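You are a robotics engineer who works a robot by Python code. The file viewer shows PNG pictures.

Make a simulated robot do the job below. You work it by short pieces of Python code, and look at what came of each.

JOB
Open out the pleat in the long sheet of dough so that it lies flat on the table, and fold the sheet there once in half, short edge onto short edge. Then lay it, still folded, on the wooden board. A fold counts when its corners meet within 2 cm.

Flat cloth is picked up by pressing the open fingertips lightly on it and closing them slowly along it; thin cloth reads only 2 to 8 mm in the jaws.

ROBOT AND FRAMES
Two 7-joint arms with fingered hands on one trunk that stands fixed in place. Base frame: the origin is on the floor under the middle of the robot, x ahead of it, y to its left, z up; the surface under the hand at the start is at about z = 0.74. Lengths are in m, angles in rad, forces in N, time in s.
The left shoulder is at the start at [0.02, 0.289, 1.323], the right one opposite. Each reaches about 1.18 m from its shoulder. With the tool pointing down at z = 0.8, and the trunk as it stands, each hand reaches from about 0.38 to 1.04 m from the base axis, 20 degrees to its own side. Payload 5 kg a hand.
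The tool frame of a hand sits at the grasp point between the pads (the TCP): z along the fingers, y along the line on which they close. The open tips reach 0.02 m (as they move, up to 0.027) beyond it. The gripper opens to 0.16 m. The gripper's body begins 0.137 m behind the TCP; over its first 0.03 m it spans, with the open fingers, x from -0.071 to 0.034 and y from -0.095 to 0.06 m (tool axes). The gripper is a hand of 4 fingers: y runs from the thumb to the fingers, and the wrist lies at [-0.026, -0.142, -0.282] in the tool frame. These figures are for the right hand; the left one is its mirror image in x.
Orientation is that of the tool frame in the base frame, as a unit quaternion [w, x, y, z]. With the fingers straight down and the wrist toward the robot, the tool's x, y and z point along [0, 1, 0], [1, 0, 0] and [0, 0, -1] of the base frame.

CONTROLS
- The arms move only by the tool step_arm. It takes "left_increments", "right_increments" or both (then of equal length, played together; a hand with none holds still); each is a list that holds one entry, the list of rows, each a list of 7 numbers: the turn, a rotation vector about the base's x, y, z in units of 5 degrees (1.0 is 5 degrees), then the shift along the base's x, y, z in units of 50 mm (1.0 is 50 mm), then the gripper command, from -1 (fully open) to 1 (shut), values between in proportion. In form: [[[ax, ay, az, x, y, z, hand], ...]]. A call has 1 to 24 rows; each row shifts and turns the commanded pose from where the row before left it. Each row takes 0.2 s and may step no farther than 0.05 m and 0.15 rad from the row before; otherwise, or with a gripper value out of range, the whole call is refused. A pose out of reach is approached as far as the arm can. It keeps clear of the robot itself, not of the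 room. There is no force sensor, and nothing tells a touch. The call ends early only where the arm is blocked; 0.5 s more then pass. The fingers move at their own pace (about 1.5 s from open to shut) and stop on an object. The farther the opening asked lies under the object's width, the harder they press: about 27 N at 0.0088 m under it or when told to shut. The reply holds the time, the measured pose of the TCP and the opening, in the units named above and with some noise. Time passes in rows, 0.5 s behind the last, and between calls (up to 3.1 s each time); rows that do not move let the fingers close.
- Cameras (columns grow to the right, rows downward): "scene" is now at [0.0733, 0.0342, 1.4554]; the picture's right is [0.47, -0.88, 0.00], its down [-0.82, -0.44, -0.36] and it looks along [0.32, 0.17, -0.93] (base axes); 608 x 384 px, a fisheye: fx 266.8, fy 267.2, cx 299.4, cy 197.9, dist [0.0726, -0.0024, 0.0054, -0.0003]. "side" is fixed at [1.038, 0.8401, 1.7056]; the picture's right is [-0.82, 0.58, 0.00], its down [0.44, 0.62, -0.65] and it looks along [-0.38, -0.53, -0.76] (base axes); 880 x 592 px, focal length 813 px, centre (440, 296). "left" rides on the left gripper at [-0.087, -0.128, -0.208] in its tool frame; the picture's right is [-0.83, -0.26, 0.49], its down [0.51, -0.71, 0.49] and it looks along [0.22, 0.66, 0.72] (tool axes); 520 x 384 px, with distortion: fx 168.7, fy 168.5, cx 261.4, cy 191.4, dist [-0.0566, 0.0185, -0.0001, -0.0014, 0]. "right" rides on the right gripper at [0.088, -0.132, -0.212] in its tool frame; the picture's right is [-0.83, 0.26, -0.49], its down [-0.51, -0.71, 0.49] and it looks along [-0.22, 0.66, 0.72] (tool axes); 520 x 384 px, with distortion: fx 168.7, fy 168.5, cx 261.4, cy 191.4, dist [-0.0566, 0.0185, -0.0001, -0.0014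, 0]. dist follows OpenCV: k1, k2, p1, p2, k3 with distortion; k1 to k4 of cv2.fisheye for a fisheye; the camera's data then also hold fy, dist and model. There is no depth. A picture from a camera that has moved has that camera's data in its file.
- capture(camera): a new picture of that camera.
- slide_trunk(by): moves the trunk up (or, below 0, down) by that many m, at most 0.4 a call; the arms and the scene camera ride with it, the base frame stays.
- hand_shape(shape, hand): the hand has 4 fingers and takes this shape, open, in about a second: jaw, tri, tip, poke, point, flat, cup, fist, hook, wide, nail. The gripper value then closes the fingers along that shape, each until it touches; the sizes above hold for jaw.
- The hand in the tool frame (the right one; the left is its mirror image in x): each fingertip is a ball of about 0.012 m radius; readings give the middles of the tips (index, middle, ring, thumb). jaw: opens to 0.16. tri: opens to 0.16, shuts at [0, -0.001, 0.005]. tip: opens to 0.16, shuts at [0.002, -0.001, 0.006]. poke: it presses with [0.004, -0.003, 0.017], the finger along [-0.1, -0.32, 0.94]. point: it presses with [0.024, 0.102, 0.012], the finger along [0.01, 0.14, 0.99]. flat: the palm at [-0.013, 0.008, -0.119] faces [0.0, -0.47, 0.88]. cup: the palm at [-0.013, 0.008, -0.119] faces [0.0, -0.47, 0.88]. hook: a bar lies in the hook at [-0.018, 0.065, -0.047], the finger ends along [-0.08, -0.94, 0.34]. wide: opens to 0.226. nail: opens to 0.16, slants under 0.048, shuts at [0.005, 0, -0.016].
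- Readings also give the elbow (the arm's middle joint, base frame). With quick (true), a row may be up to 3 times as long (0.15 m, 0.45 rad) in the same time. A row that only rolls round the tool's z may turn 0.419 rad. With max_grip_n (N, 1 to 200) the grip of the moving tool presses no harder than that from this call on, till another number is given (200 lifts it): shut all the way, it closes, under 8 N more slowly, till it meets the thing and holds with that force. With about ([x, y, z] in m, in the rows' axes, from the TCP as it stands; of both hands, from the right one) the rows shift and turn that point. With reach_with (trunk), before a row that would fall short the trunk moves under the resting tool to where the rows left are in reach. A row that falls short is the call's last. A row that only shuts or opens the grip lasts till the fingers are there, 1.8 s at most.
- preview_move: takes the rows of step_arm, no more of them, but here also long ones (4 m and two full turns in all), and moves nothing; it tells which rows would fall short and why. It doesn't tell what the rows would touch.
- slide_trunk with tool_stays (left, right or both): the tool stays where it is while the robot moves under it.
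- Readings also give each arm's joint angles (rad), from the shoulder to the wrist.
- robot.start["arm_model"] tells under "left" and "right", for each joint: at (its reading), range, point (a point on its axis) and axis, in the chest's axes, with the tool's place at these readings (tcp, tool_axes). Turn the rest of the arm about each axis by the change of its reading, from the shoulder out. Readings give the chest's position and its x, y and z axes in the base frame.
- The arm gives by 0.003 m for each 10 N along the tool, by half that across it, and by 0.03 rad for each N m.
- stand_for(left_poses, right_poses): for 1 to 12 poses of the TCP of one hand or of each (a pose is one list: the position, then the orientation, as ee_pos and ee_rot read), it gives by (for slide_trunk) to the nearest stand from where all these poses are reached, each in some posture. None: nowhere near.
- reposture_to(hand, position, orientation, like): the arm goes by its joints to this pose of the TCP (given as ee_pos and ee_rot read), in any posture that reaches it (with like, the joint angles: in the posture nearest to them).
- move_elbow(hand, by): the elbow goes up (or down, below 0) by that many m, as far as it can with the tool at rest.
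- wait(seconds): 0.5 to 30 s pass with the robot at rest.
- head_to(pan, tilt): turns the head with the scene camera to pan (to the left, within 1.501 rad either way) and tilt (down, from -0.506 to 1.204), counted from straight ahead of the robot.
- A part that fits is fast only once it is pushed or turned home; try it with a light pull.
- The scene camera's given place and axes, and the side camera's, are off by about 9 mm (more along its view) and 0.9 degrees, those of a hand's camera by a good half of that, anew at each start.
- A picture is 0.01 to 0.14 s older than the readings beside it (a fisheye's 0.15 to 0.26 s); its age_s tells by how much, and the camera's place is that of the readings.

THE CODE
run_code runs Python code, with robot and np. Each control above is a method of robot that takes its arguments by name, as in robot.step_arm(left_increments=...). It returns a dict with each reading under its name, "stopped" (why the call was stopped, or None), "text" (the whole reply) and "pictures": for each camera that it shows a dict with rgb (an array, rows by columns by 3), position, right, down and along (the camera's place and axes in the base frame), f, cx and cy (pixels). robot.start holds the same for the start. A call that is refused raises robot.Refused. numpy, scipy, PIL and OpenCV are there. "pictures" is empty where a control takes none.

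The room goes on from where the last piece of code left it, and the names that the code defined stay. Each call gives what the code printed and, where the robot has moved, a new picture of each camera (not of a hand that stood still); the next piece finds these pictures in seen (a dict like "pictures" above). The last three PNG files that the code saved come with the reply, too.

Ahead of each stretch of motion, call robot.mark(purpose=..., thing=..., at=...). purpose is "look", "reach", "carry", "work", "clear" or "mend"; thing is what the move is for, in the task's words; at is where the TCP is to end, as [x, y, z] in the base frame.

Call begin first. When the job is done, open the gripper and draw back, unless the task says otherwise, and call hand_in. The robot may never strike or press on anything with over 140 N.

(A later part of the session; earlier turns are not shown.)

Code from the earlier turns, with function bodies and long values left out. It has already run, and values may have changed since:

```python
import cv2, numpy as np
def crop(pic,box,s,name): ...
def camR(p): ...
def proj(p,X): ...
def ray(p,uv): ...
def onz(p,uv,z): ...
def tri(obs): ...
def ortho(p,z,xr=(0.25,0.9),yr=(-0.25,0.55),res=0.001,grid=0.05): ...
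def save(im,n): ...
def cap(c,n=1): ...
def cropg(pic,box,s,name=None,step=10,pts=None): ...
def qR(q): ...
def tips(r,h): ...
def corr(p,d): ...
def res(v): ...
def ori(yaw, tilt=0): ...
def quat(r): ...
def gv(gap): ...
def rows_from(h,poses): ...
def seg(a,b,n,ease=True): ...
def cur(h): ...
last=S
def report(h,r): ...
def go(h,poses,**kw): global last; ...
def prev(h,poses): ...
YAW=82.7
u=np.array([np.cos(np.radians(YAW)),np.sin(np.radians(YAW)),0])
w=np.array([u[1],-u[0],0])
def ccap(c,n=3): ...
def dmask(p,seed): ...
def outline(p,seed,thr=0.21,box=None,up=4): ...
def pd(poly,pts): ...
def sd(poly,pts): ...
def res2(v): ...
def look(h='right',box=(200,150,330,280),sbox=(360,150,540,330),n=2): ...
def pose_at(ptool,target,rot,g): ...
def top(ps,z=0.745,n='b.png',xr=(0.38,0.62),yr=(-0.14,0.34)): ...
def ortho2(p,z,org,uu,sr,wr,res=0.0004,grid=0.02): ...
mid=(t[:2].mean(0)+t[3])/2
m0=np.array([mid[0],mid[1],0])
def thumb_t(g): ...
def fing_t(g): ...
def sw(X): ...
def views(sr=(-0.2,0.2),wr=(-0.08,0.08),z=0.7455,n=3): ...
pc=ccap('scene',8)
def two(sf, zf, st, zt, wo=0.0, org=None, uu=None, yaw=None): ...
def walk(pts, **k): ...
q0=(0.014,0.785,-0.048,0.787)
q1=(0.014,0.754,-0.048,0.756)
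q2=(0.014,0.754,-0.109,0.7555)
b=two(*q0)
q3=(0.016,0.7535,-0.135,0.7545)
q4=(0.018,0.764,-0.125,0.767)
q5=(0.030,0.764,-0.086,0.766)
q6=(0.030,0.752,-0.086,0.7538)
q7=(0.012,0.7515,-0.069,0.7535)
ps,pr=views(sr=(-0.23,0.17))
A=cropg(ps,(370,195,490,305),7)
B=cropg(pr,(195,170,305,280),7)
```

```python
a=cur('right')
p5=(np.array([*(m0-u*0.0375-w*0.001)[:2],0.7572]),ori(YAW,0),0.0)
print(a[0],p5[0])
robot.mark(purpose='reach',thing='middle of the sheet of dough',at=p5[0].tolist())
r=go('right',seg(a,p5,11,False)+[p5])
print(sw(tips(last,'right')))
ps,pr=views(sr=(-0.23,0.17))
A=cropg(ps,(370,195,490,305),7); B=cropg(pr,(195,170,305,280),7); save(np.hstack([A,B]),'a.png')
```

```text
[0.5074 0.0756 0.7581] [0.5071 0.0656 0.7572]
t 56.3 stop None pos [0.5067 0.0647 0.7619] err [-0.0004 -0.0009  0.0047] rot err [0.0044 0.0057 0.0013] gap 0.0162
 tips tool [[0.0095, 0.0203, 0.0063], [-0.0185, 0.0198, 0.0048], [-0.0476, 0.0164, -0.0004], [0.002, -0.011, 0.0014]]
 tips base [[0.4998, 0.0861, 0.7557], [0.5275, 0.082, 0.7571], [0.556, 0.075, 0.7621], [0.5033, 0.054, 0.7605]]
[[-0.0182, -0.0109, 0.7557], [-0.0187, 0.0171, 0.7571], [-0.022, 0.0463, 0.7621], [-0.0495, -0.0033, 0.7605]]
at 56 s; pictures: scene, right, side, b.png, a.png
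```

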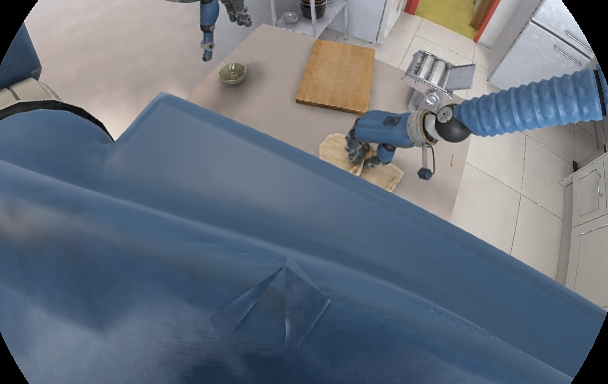

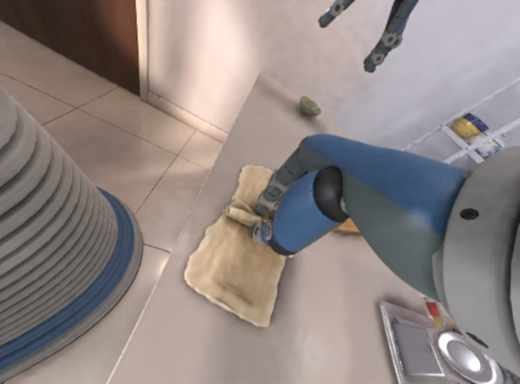

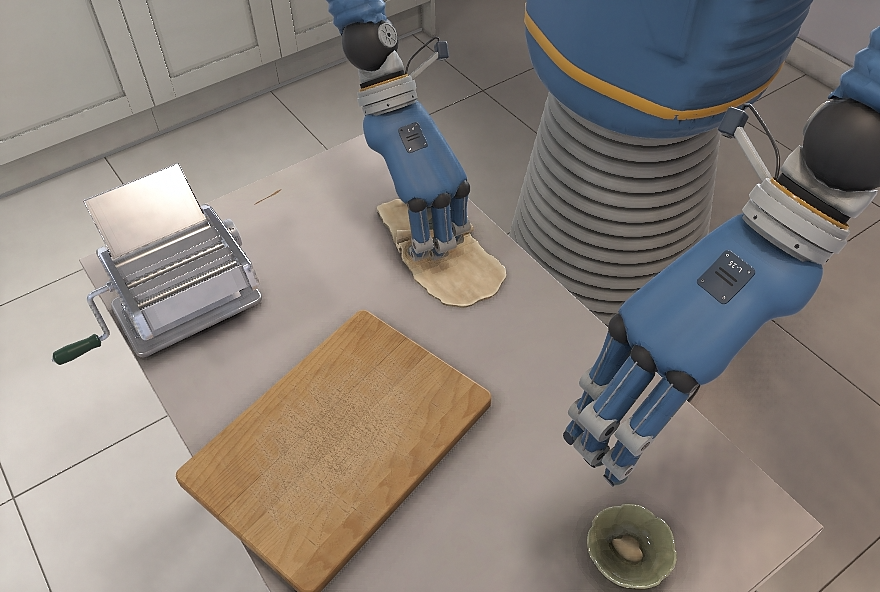

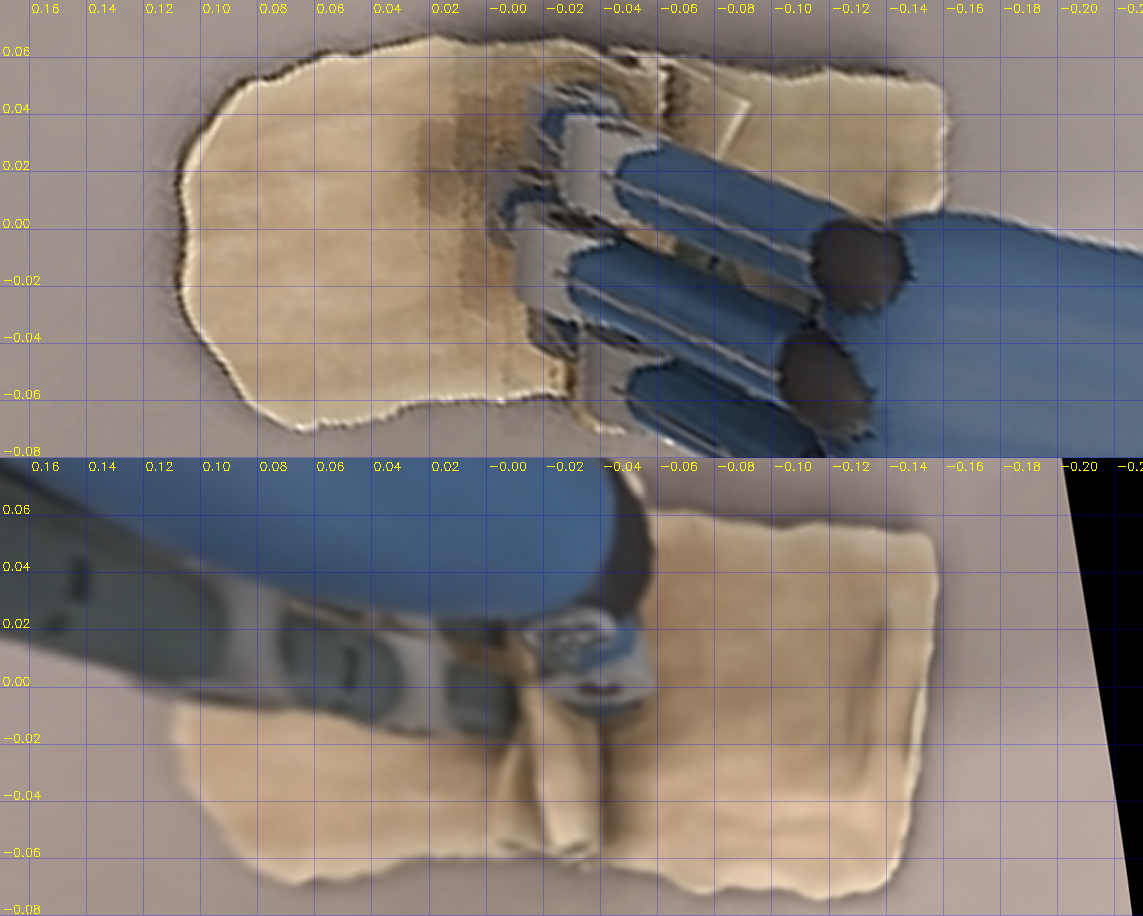

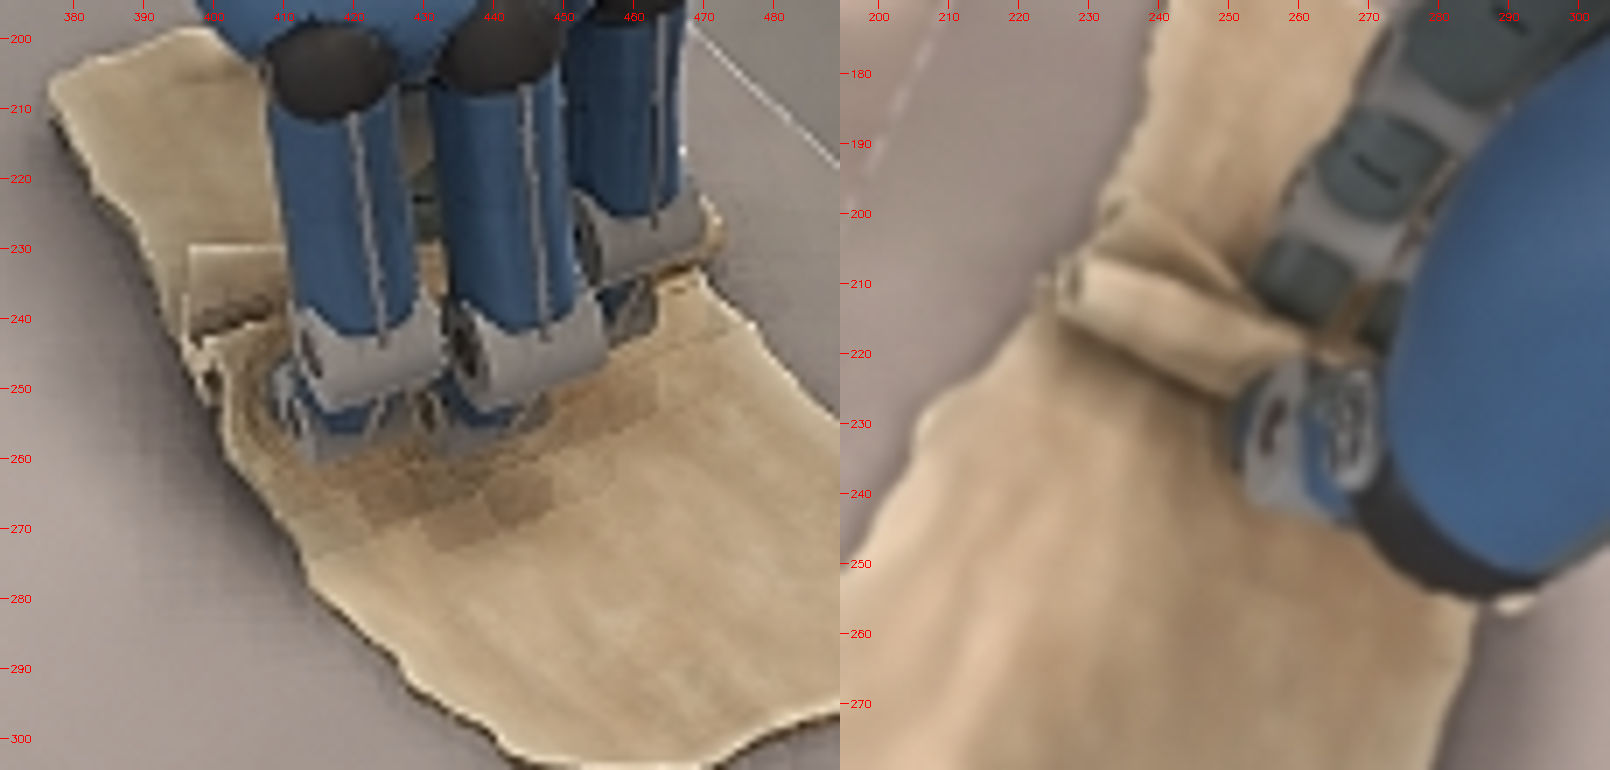

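```python
a=cur('right'); b=(np.array([a[0][0],a[0][1],0.825]),ori(YAW,0),0.0)
robot.mark(purpose='work',thing='sheet of dough, fold in half',at=[float(a[0][0]),float(a[0][1]),0.89])
r=go('right',seg(a,b,7,False))
print(sw(tips(last,'right')))
ps,pr=views(sr=(-0.2,0.14),n=1)
A=cropg(ps,(365,180,515,320),5); B=cropg(pr,(180,170,320,310),5); save(np.hstack([A,B]),'a.png')
```

```text
t 58.4 stop None pos [0.5051 0.0632 0.8287] err [-0.002  -0.0024  0.0037] rot err [-0.0017  0.0041  0.0013] gap 0.0126
 tips tool [[0.0102, 0.0199, 0.0059], [-0.0187, 0.0172, 0.0053], [-0.0478, 0.0161, 0.0001], [0.002, -0.011, 0.0014]]
 tips base [[0.4975, 0.0842, 0.8228], [0.5258, 0.0779, 0.8233], [0.5545, 0.0732, 0.8284], [0.5017, 0.0525, 0.8273]]
[[-0.0203, -0.013, 0.8228], [-0.023, 0.0159, 0.8233], [-0.024, 0.0451, 0.8284], [-0.0512, -0.0047, 0.8273]]
at 58 s; pictures: scene, right, side, b.png, a.png
```

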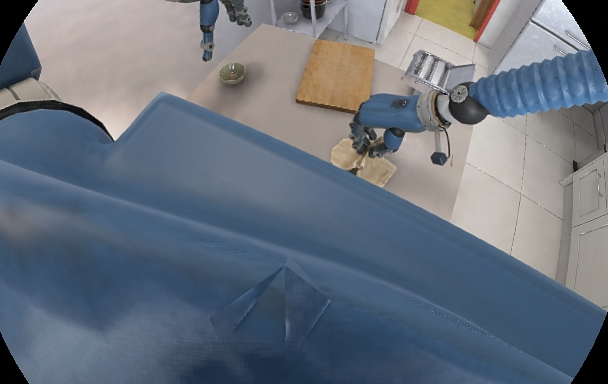

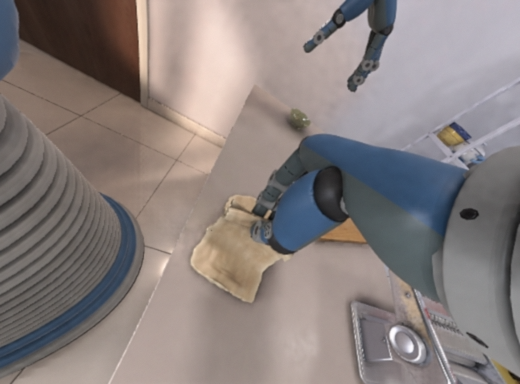

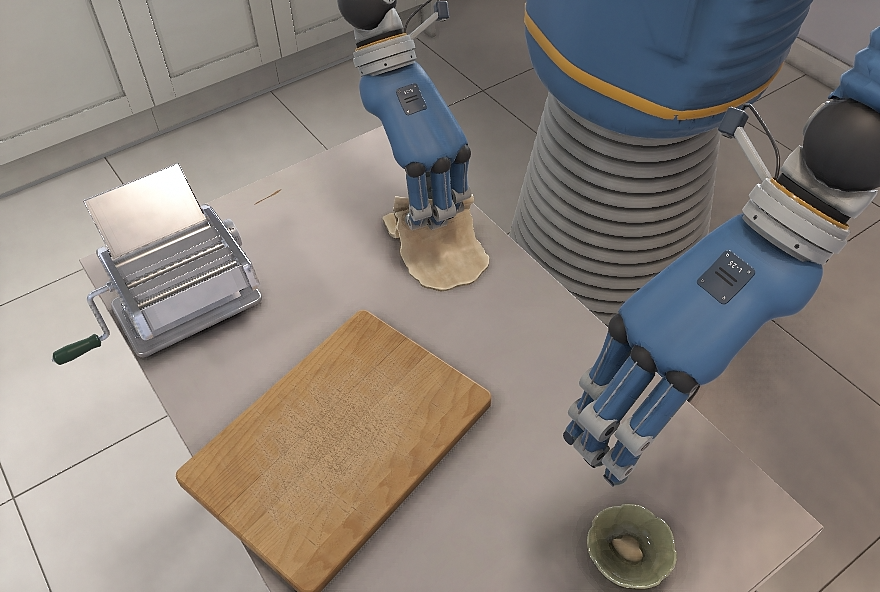

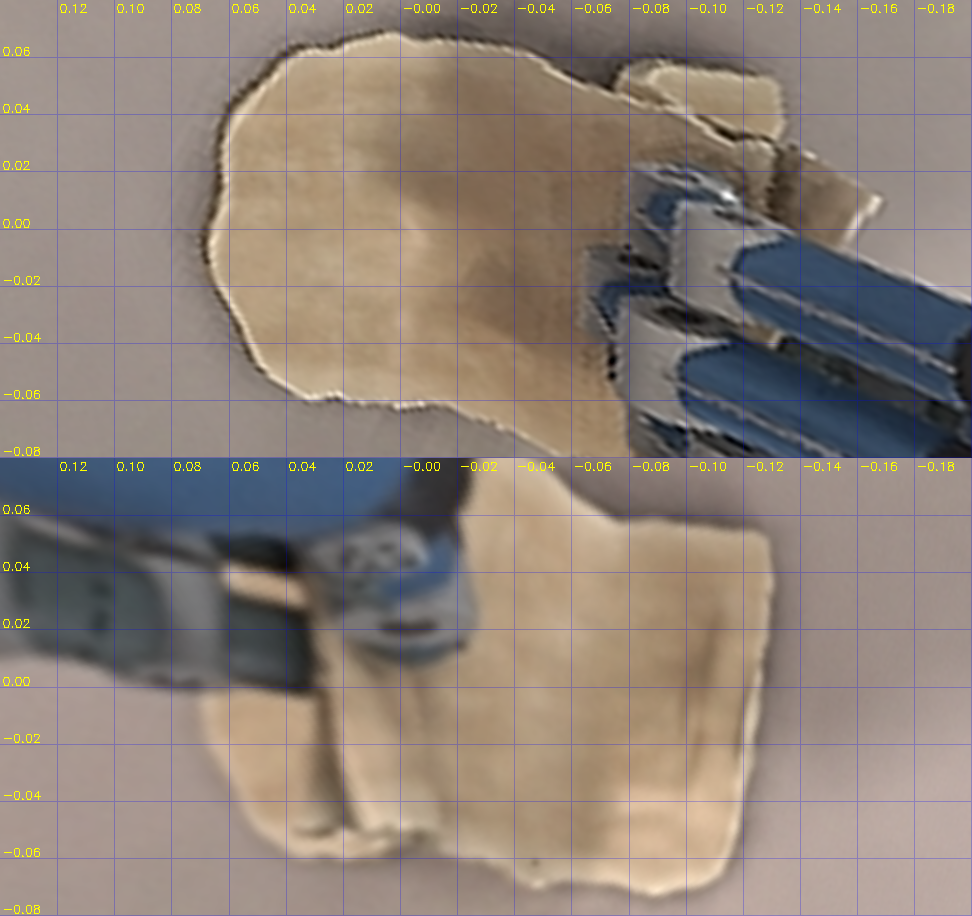

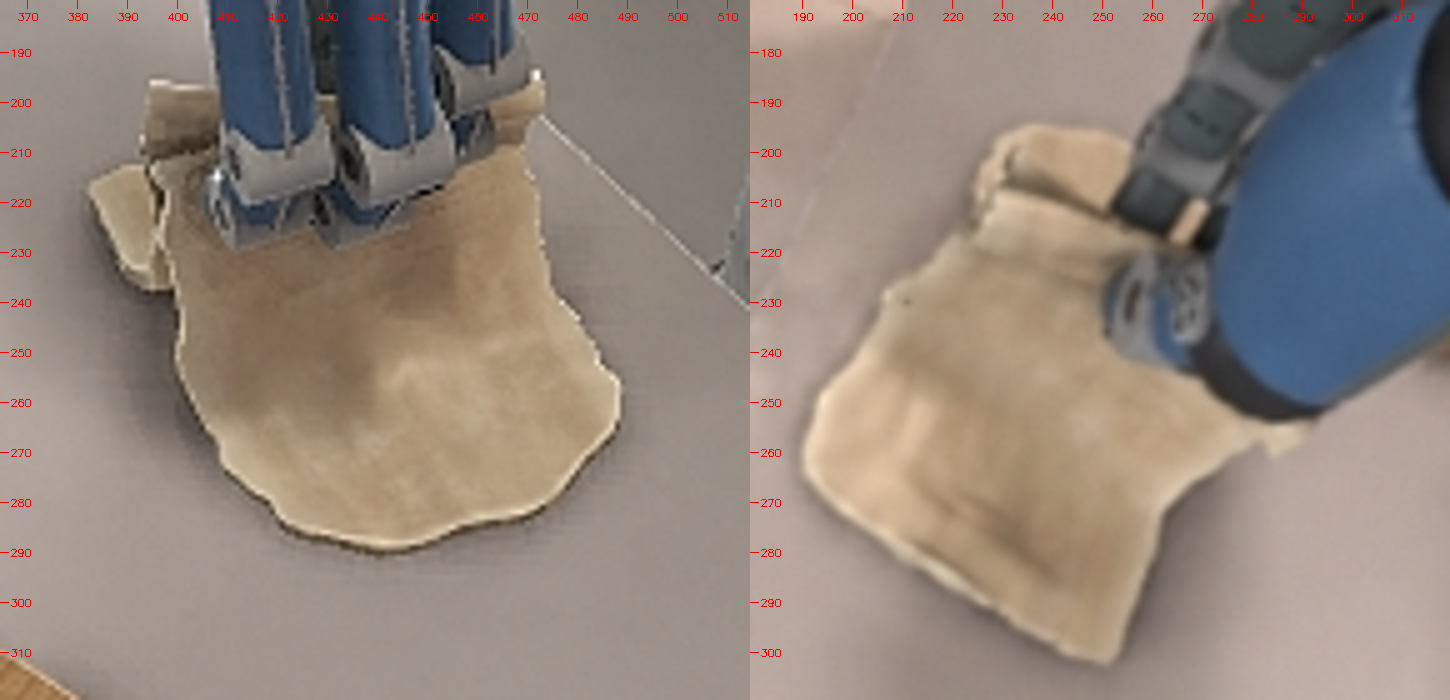

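```python
Rn=qR(last['right_ee_rot']); Pn=np.array(last['right_ee_pos'])
old=dict(pr); Ro=ori(YAW-0.15,0); Po=np.array([0.5089,0.0827,0.847]); D=Ro*Rn.inv()
old['position']=Po+D.apply(pr['position']-Pn)
for k in ['right','down','along']: old[k]=D.apply(pr[k])
X,e=tri([(old,(257.5,226)),(pc,(369,144))]); print('thumb IP disc in tool',Ro.inv().apply(X-Po),e)
def P_(s,ww,z,tilt,g=0.0,yaw=None): return (np.array([*(m0+u*s+w*ww)[:2],z]),ori(YAW if yaw is None else yaw,tilt),g)
from scipy.interpolate import PchipInterpolator as PC
def spl(keys):
    k=np.array(keys,float); f=PC(k[:,0],k[:,1:]); return [f(i) for i in range(1,int(k[-1,0])+1)]
keys=[(0,-0.0375,-0.001,0.825,0),(3,-0.028,0.012,0.868,0),(6,-0.02,0.028,0.902,0),(9,-0.047,0.03,0.892,3),(12,-0.08,0.03,0.868,8),(17,-0.145,0.03,0.812,16),(21,-0.19,0.03,0.778,22),(23,-0.203,0.03,0.769,24)]
path=[P_(*x) for x in spl(keys)]
prev('right',path)
```

```text
thumb IP disc in tool [ 0.0137 -0.0169 -0.0228] [array([ 1.1, -0.3]), array([-0. ,  0.6])]
every row is in reach
right fingertips at the last pose, as now bent (base frame): [[0.507, -0.083, 0.774], [0.537, -0.089, 0.774], [0.565, -0.098, 0.778], [0.513, -0.114, 0.765]]
at 58 s; pictures: scene, side
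```

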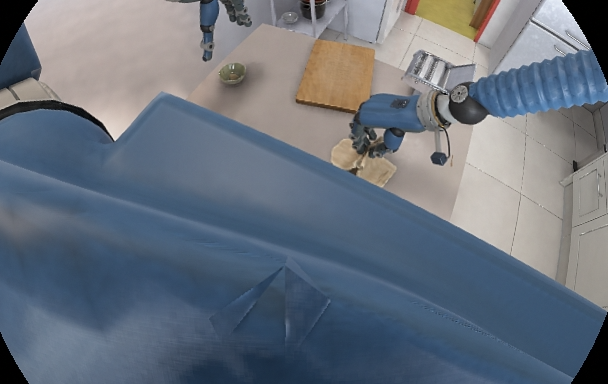

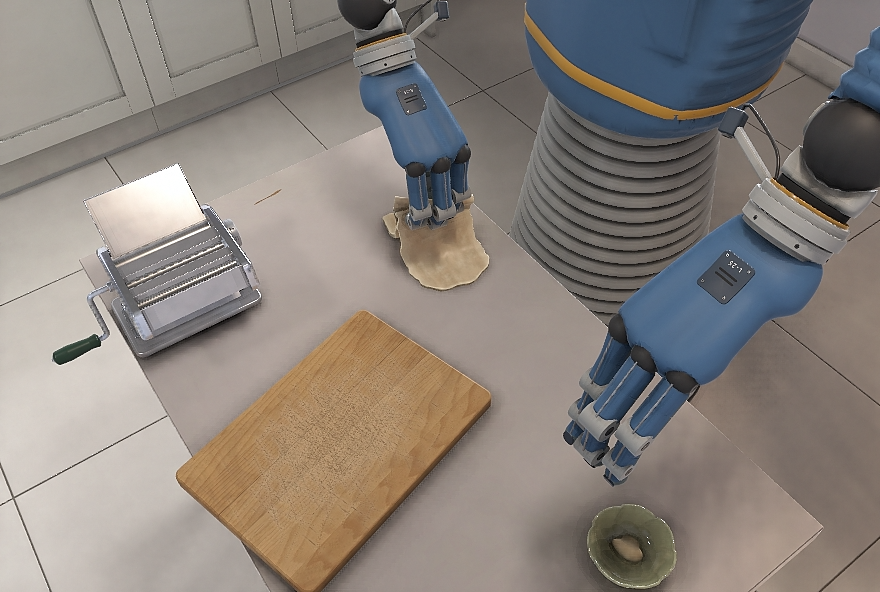

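```python
robot.mark(purpose='work',thing='sheet of dough, fold in half',at=path[-1][0].tolist())
r=go('right',path[:12])
print(sw(tips(last,'right')))
ps,pr=views(sr=(-0.2,0.14),wr=(-0.06,0.12),n=1)
A=cropg(ps,(330,140,490,300),5); B=cropg(pr,(180,160,340,320),5); save(np.hstack([A,B]),'a.png')
```

```text
t 61.4 stop None pos [0.5305 0.0167 0.8694] err [-0.002  -0.0028  0.0014] rot err [ 0.005   0.0026 -0.0008] gap 0.0125
 tips tool [[0.0102, 0.0199, 0.0059], [-0.0187, 0.0172, 0.0053], [-0.0478, 0.0161, 0.0001], [0.002, -0.011, 0.0014]]
 tips base [[0.523, 0.0384, 0.8665], [0.5513, 0.0319, 0.8666], [0.58, 0.0264, 0.8715], [0.5271, 0.0064, 0.8664]]
[[-0.0625, 0.0182, 0.8665], [-0.0653, 0.0471, 0.8666], [-0.0672, 0.0762, 0.8715], [-0.0938, 0.0264, 0.8664]]
at 62 s; pictures: scene, right, side, b.png, a.png
```

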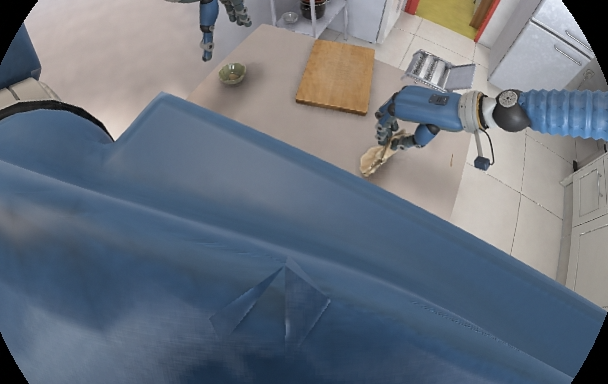

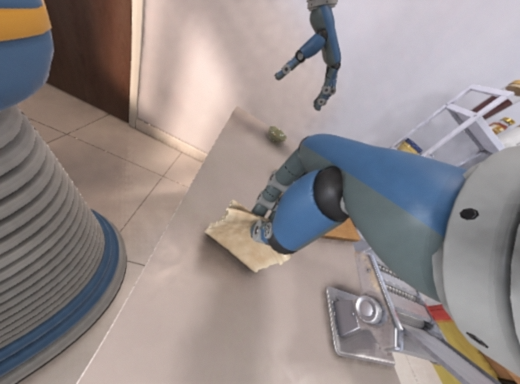

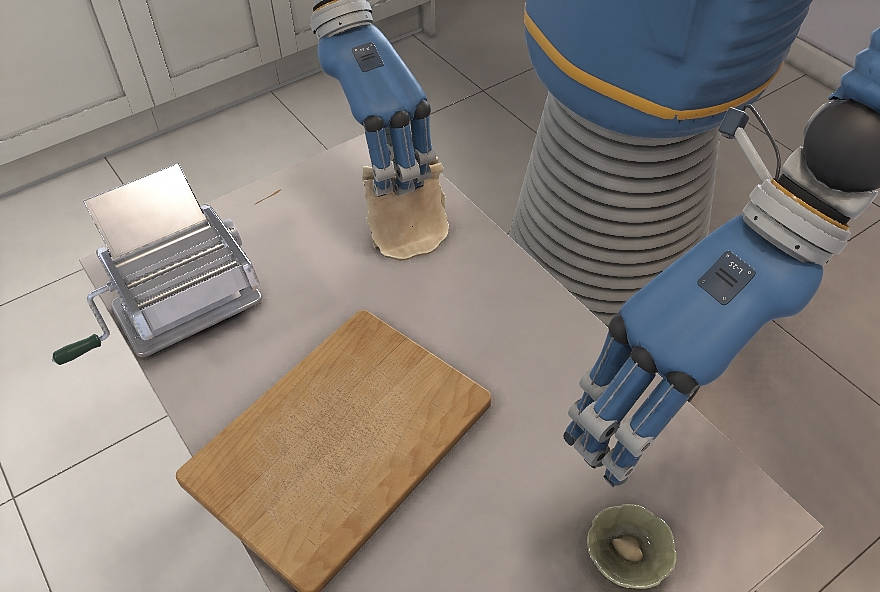

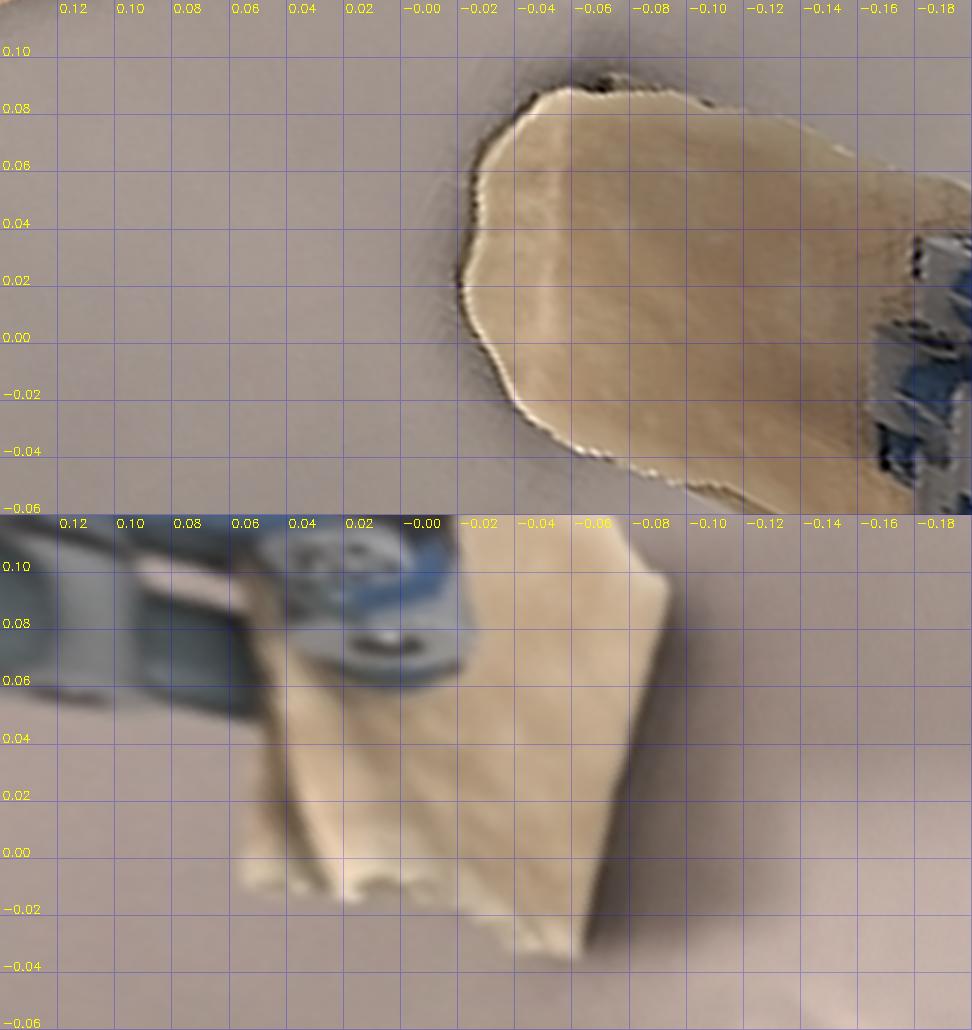

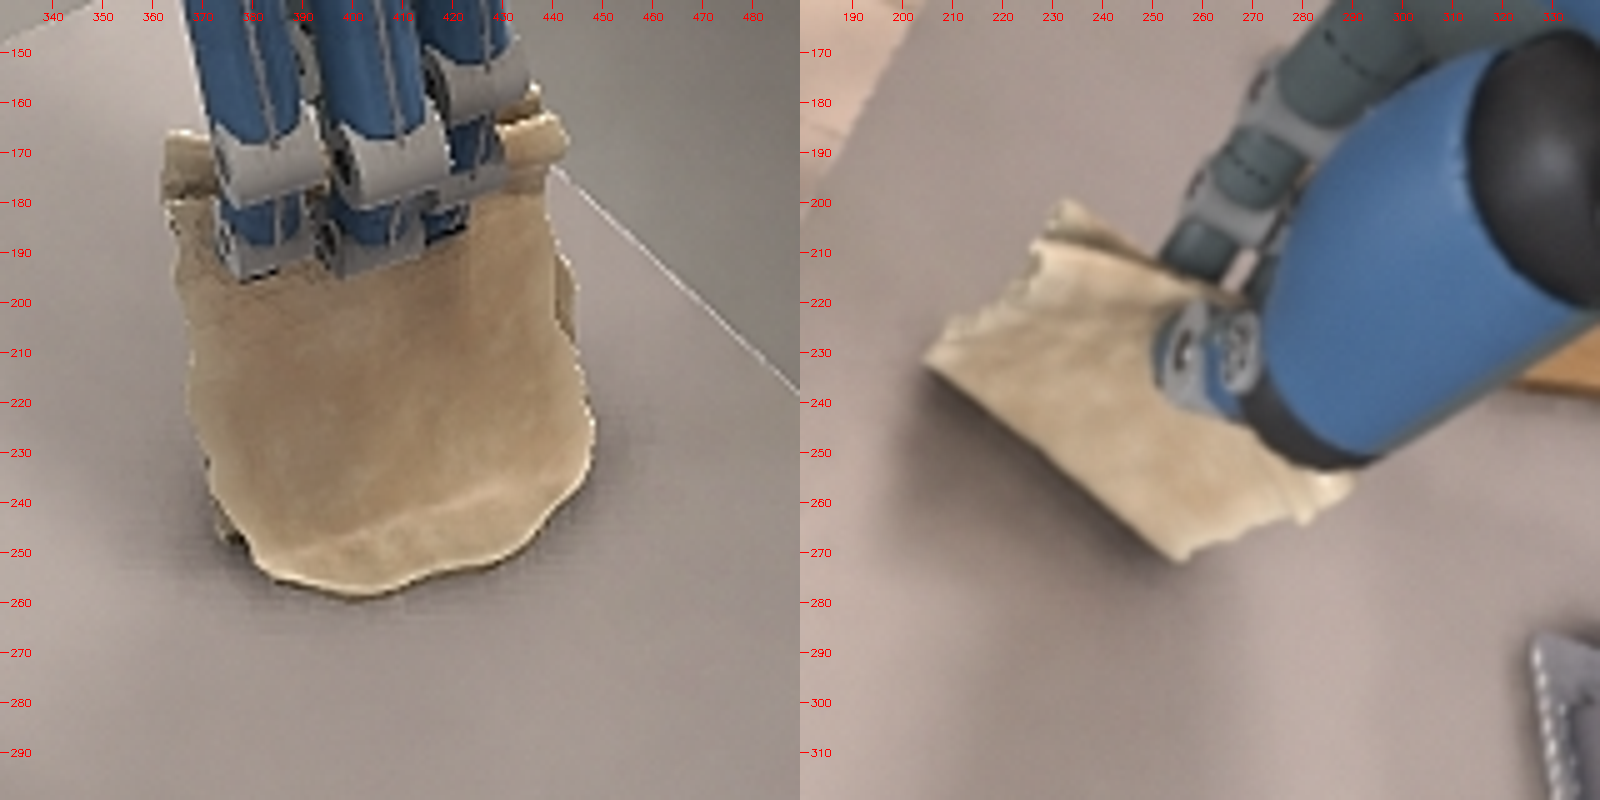

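```python
r=go('right',path[12:])
print(sw(tips(last,'right')))
ps,pr=views(sr=(-0.28,0.04),wr=(-0.06,0.12),n=2)
A=cropg(ps,(310,140,470,300),5); B=cropg(pr,(180,150,340,310),5); save(np.hstack([A,B]),'a.png')
```

```text
t 64.6 stop None pos [ 0.5152 -0.105   0.7727] err [-0.0017 -0.0025  0.0037] rot err [0.0031 0.0017 0.003 ] gap 0.0121
 tips tool [[0.0107, 0.0209, 0.0068], [-0.019, 0.0186, 0.0049], [-0.0478, 0.0161, 0.0001], [0.0014, -0.0105, 0.0019]]
 tips base [[0.5073, -0.082, 0.7751], [0.5364, -0.0885, 0.7758], [0.5645, -0.0963, 0.7791], [0.5127, -0.1136, 0.7667]]
[[-0.1839, 0.0179, 0.7751], [-0.1867, 0.0476, 0.7758], [-0.1909, 0.0764, 0.7791], [-0.2145, 0.0273, 0.7667]]
at 65 s; pictures: scene, right, side, b.png, a.png
```

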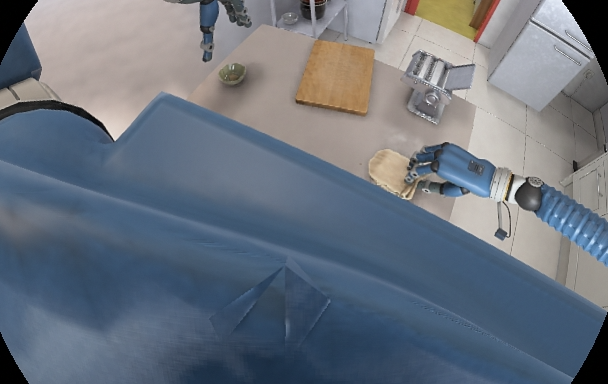

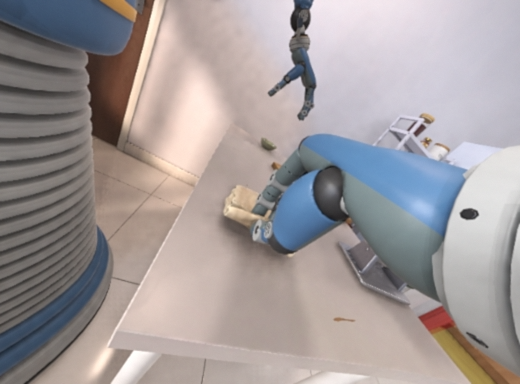

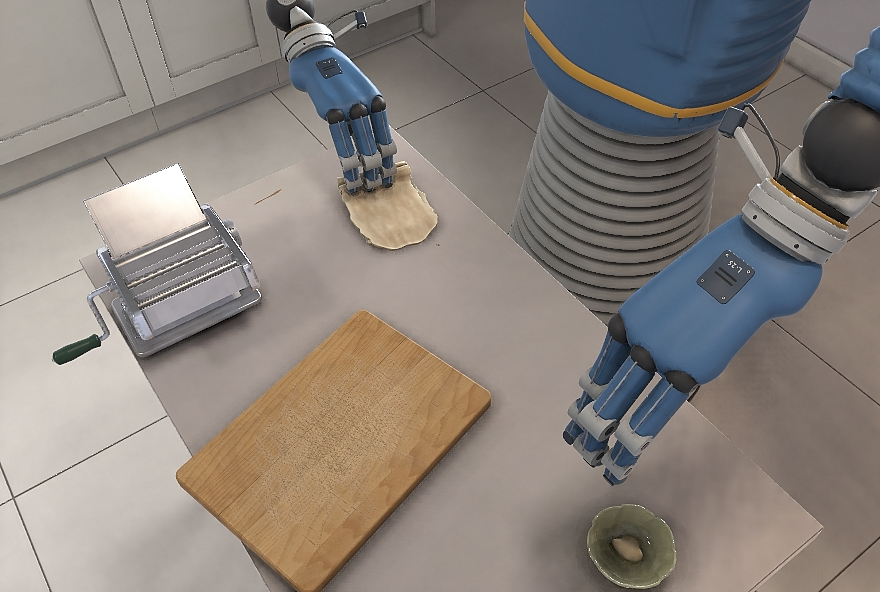

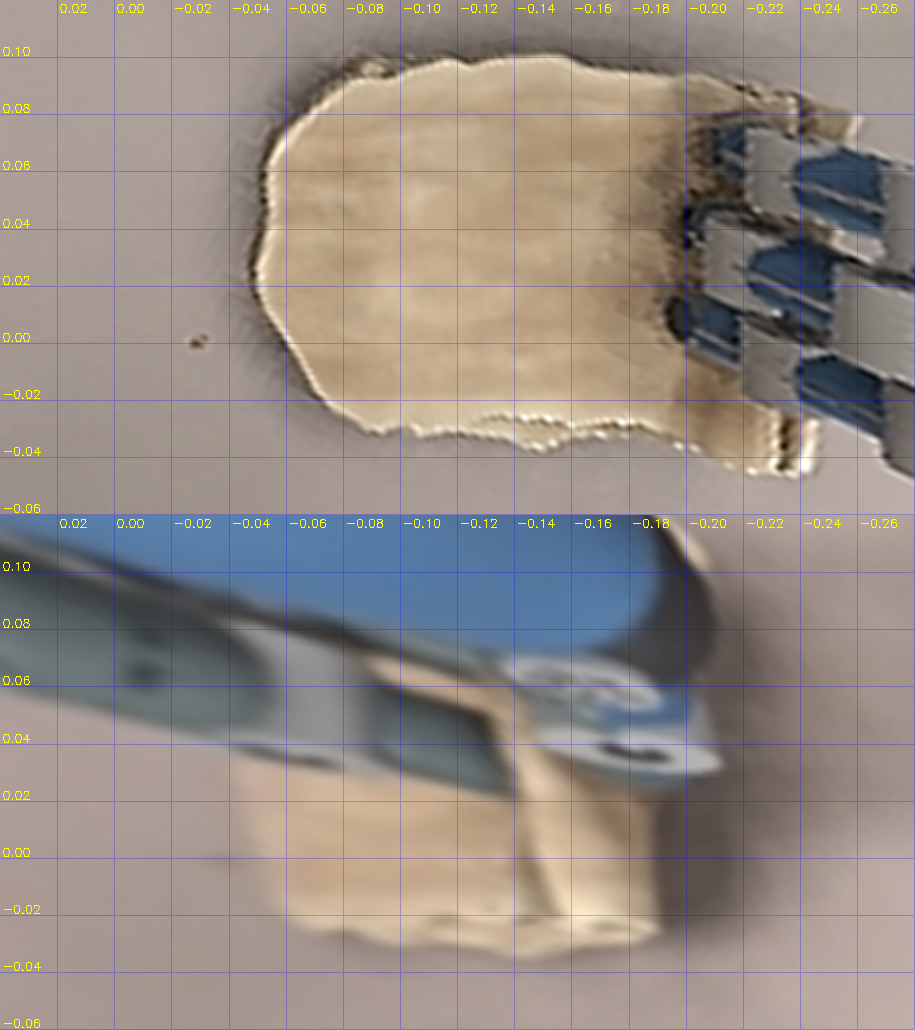

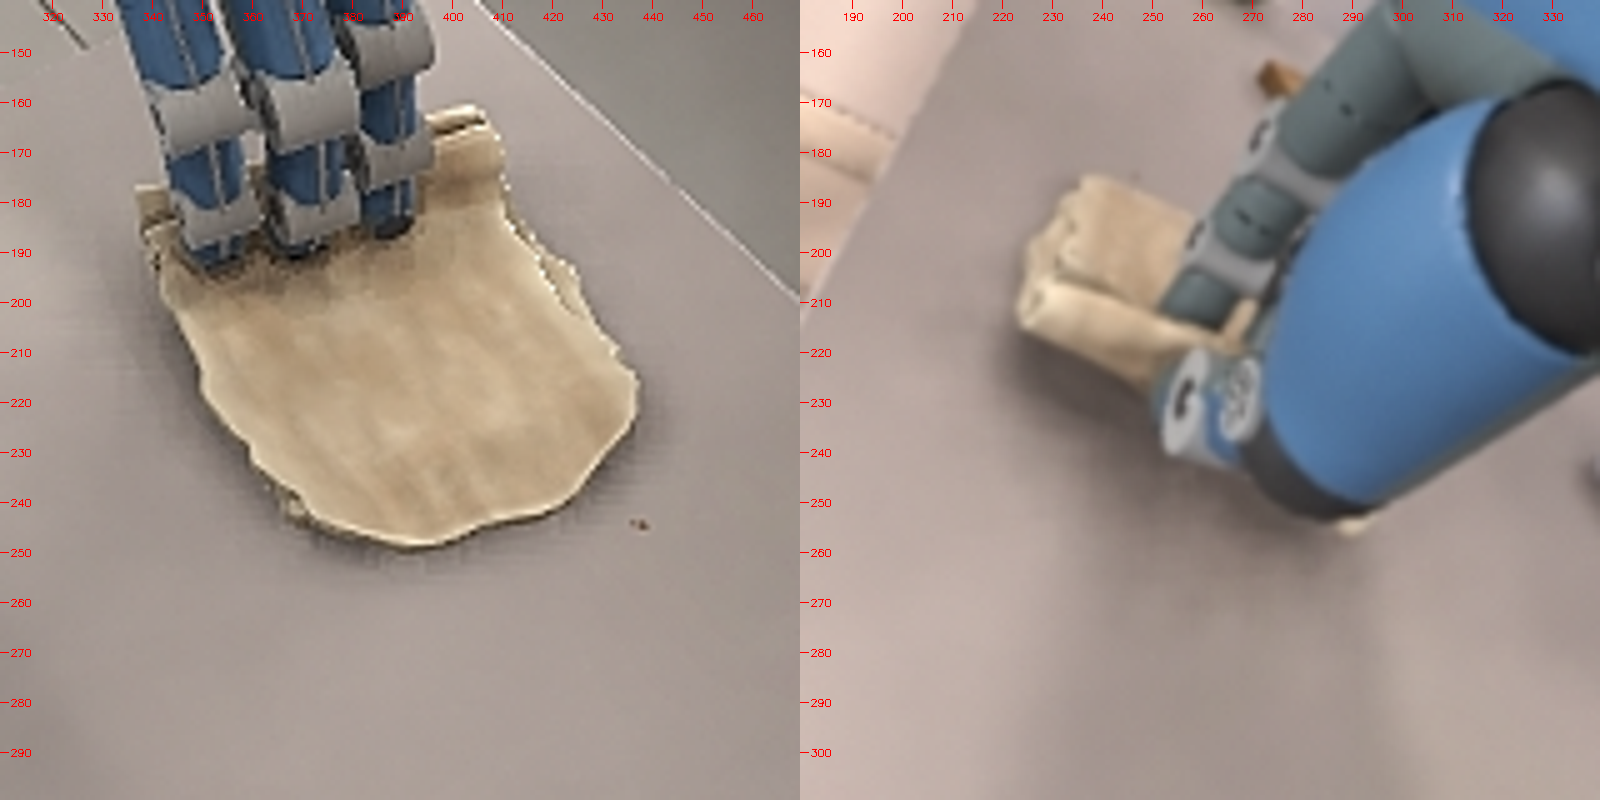

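```python
ps=ccap('side',10); pc=ccap('scene',8); pr=ccap('right',6); pl=ccap('left',4)
cropg(ps,(330,155,445,255),11,'a.png')
kw=dict(sr=(-0.26,-0.02),wr=(-0.06,0.12),res=0.0003,grid=0.02)
save(np.hstack([ortho2(p,0.7455,mid,u,**kw) for p in (ps,pc)]),'b.png')
cropg(pr,(215,175,275,230),16,'c.png',step=5)
```

```text
at 65 s; pictures: a.png, b.png, c.png
```

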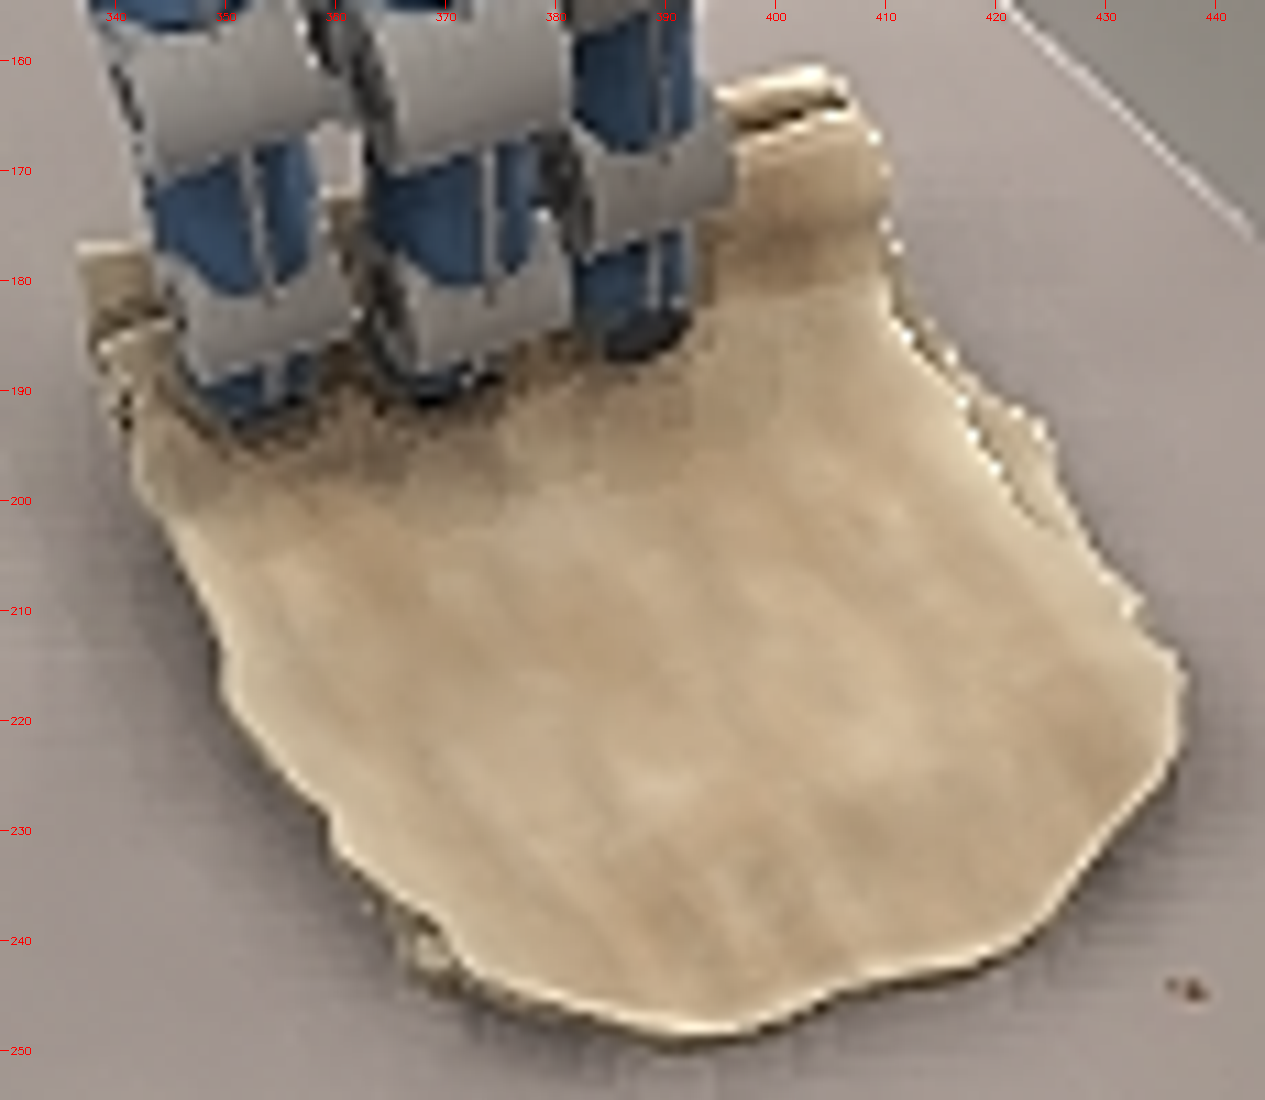

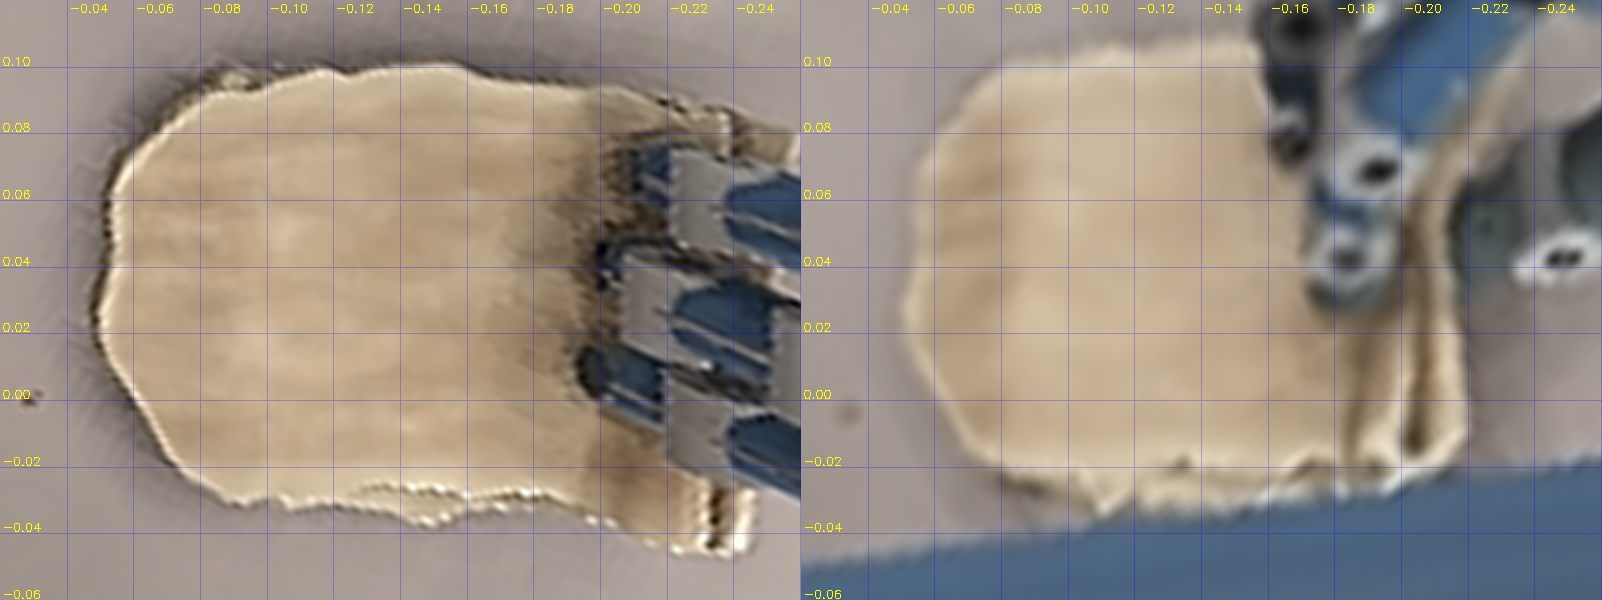

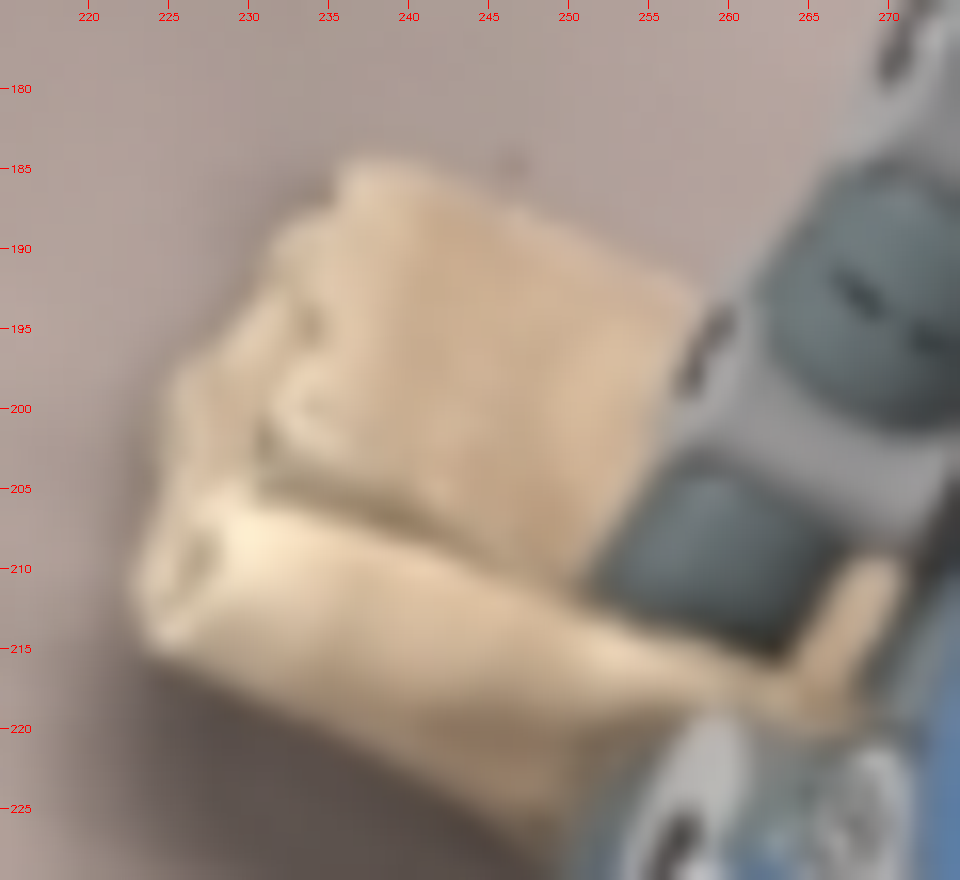

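```python
keys=[(0,-0.203,0.03,0.769,24,0),(3,-0.212,0.03,0.7635,26,0),(4,-0.213,0.03,0.765,26,0.012),(7,-0.226,0.03,0.775,20,0.045),(10,-0.24,0.03,0.80,8,0.055),(12,-0.242,0.03,0.815,3,0.055)]
path=[P_(*x) for x in spl(keys)]
robot.mark(purpose='clear',thing='sheet of dough, folded on the table',at=path[-1][0].tolist())
r=go('right',path)
print(sw(tips(last,'right')))
def views3(sr,wr,z=0.7465,n=4):
    ps=ccap('side',n); pr=ccap('right',n); pc=ccap('scene',n)
    kw=dict(sr=sr,wr=wr,res=0.0004,grid=0.02)
    save(np.hstack([ortho2(p,z,mid,u,**kw) for p in (ps,pr,pc)]),'b.png'); return ps,pr,pc
ps,pr,pc=views3((-0.27,-0.03),(-0.06,0.12))
A=cropg(ps,(320,150,450,260),7); B=cropg(pr,(205,150,305,260),7); save(np.hstack([A,B]),'a.png')
```

```text
t 67.5 stop None pos [ 0.5124 -0.1448  0.8166] err [ 0.0005 -0.0037  0.0016] rot err [ 0.0017 -0.0007 -0.0048] gap 0.0548
 tips tool [[0.0112, 0.0395, 0.0055], [-0.0188, 0.039, 0.006], [-0.0479, 0.0397, -0.0002], [-0.0007, -0.0425, 0.0051]]
 tips base [[0.5065, -0.1039, 0.8132], [0.5362, -0.1084, 0.8127], [0.5651, -0.1118, 0.819], [0.5075, -0.1867, 0.8092]]
[[-0.2058, 0.0199, 0.8132], [-0.2064, 0.0499, 0.8127], [-0.2062, 0.079, 0.819], [-0.2877, 0.0315, 0.8092]]
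at 67 s; pictures: scene, right, side, b.png, a.png
```

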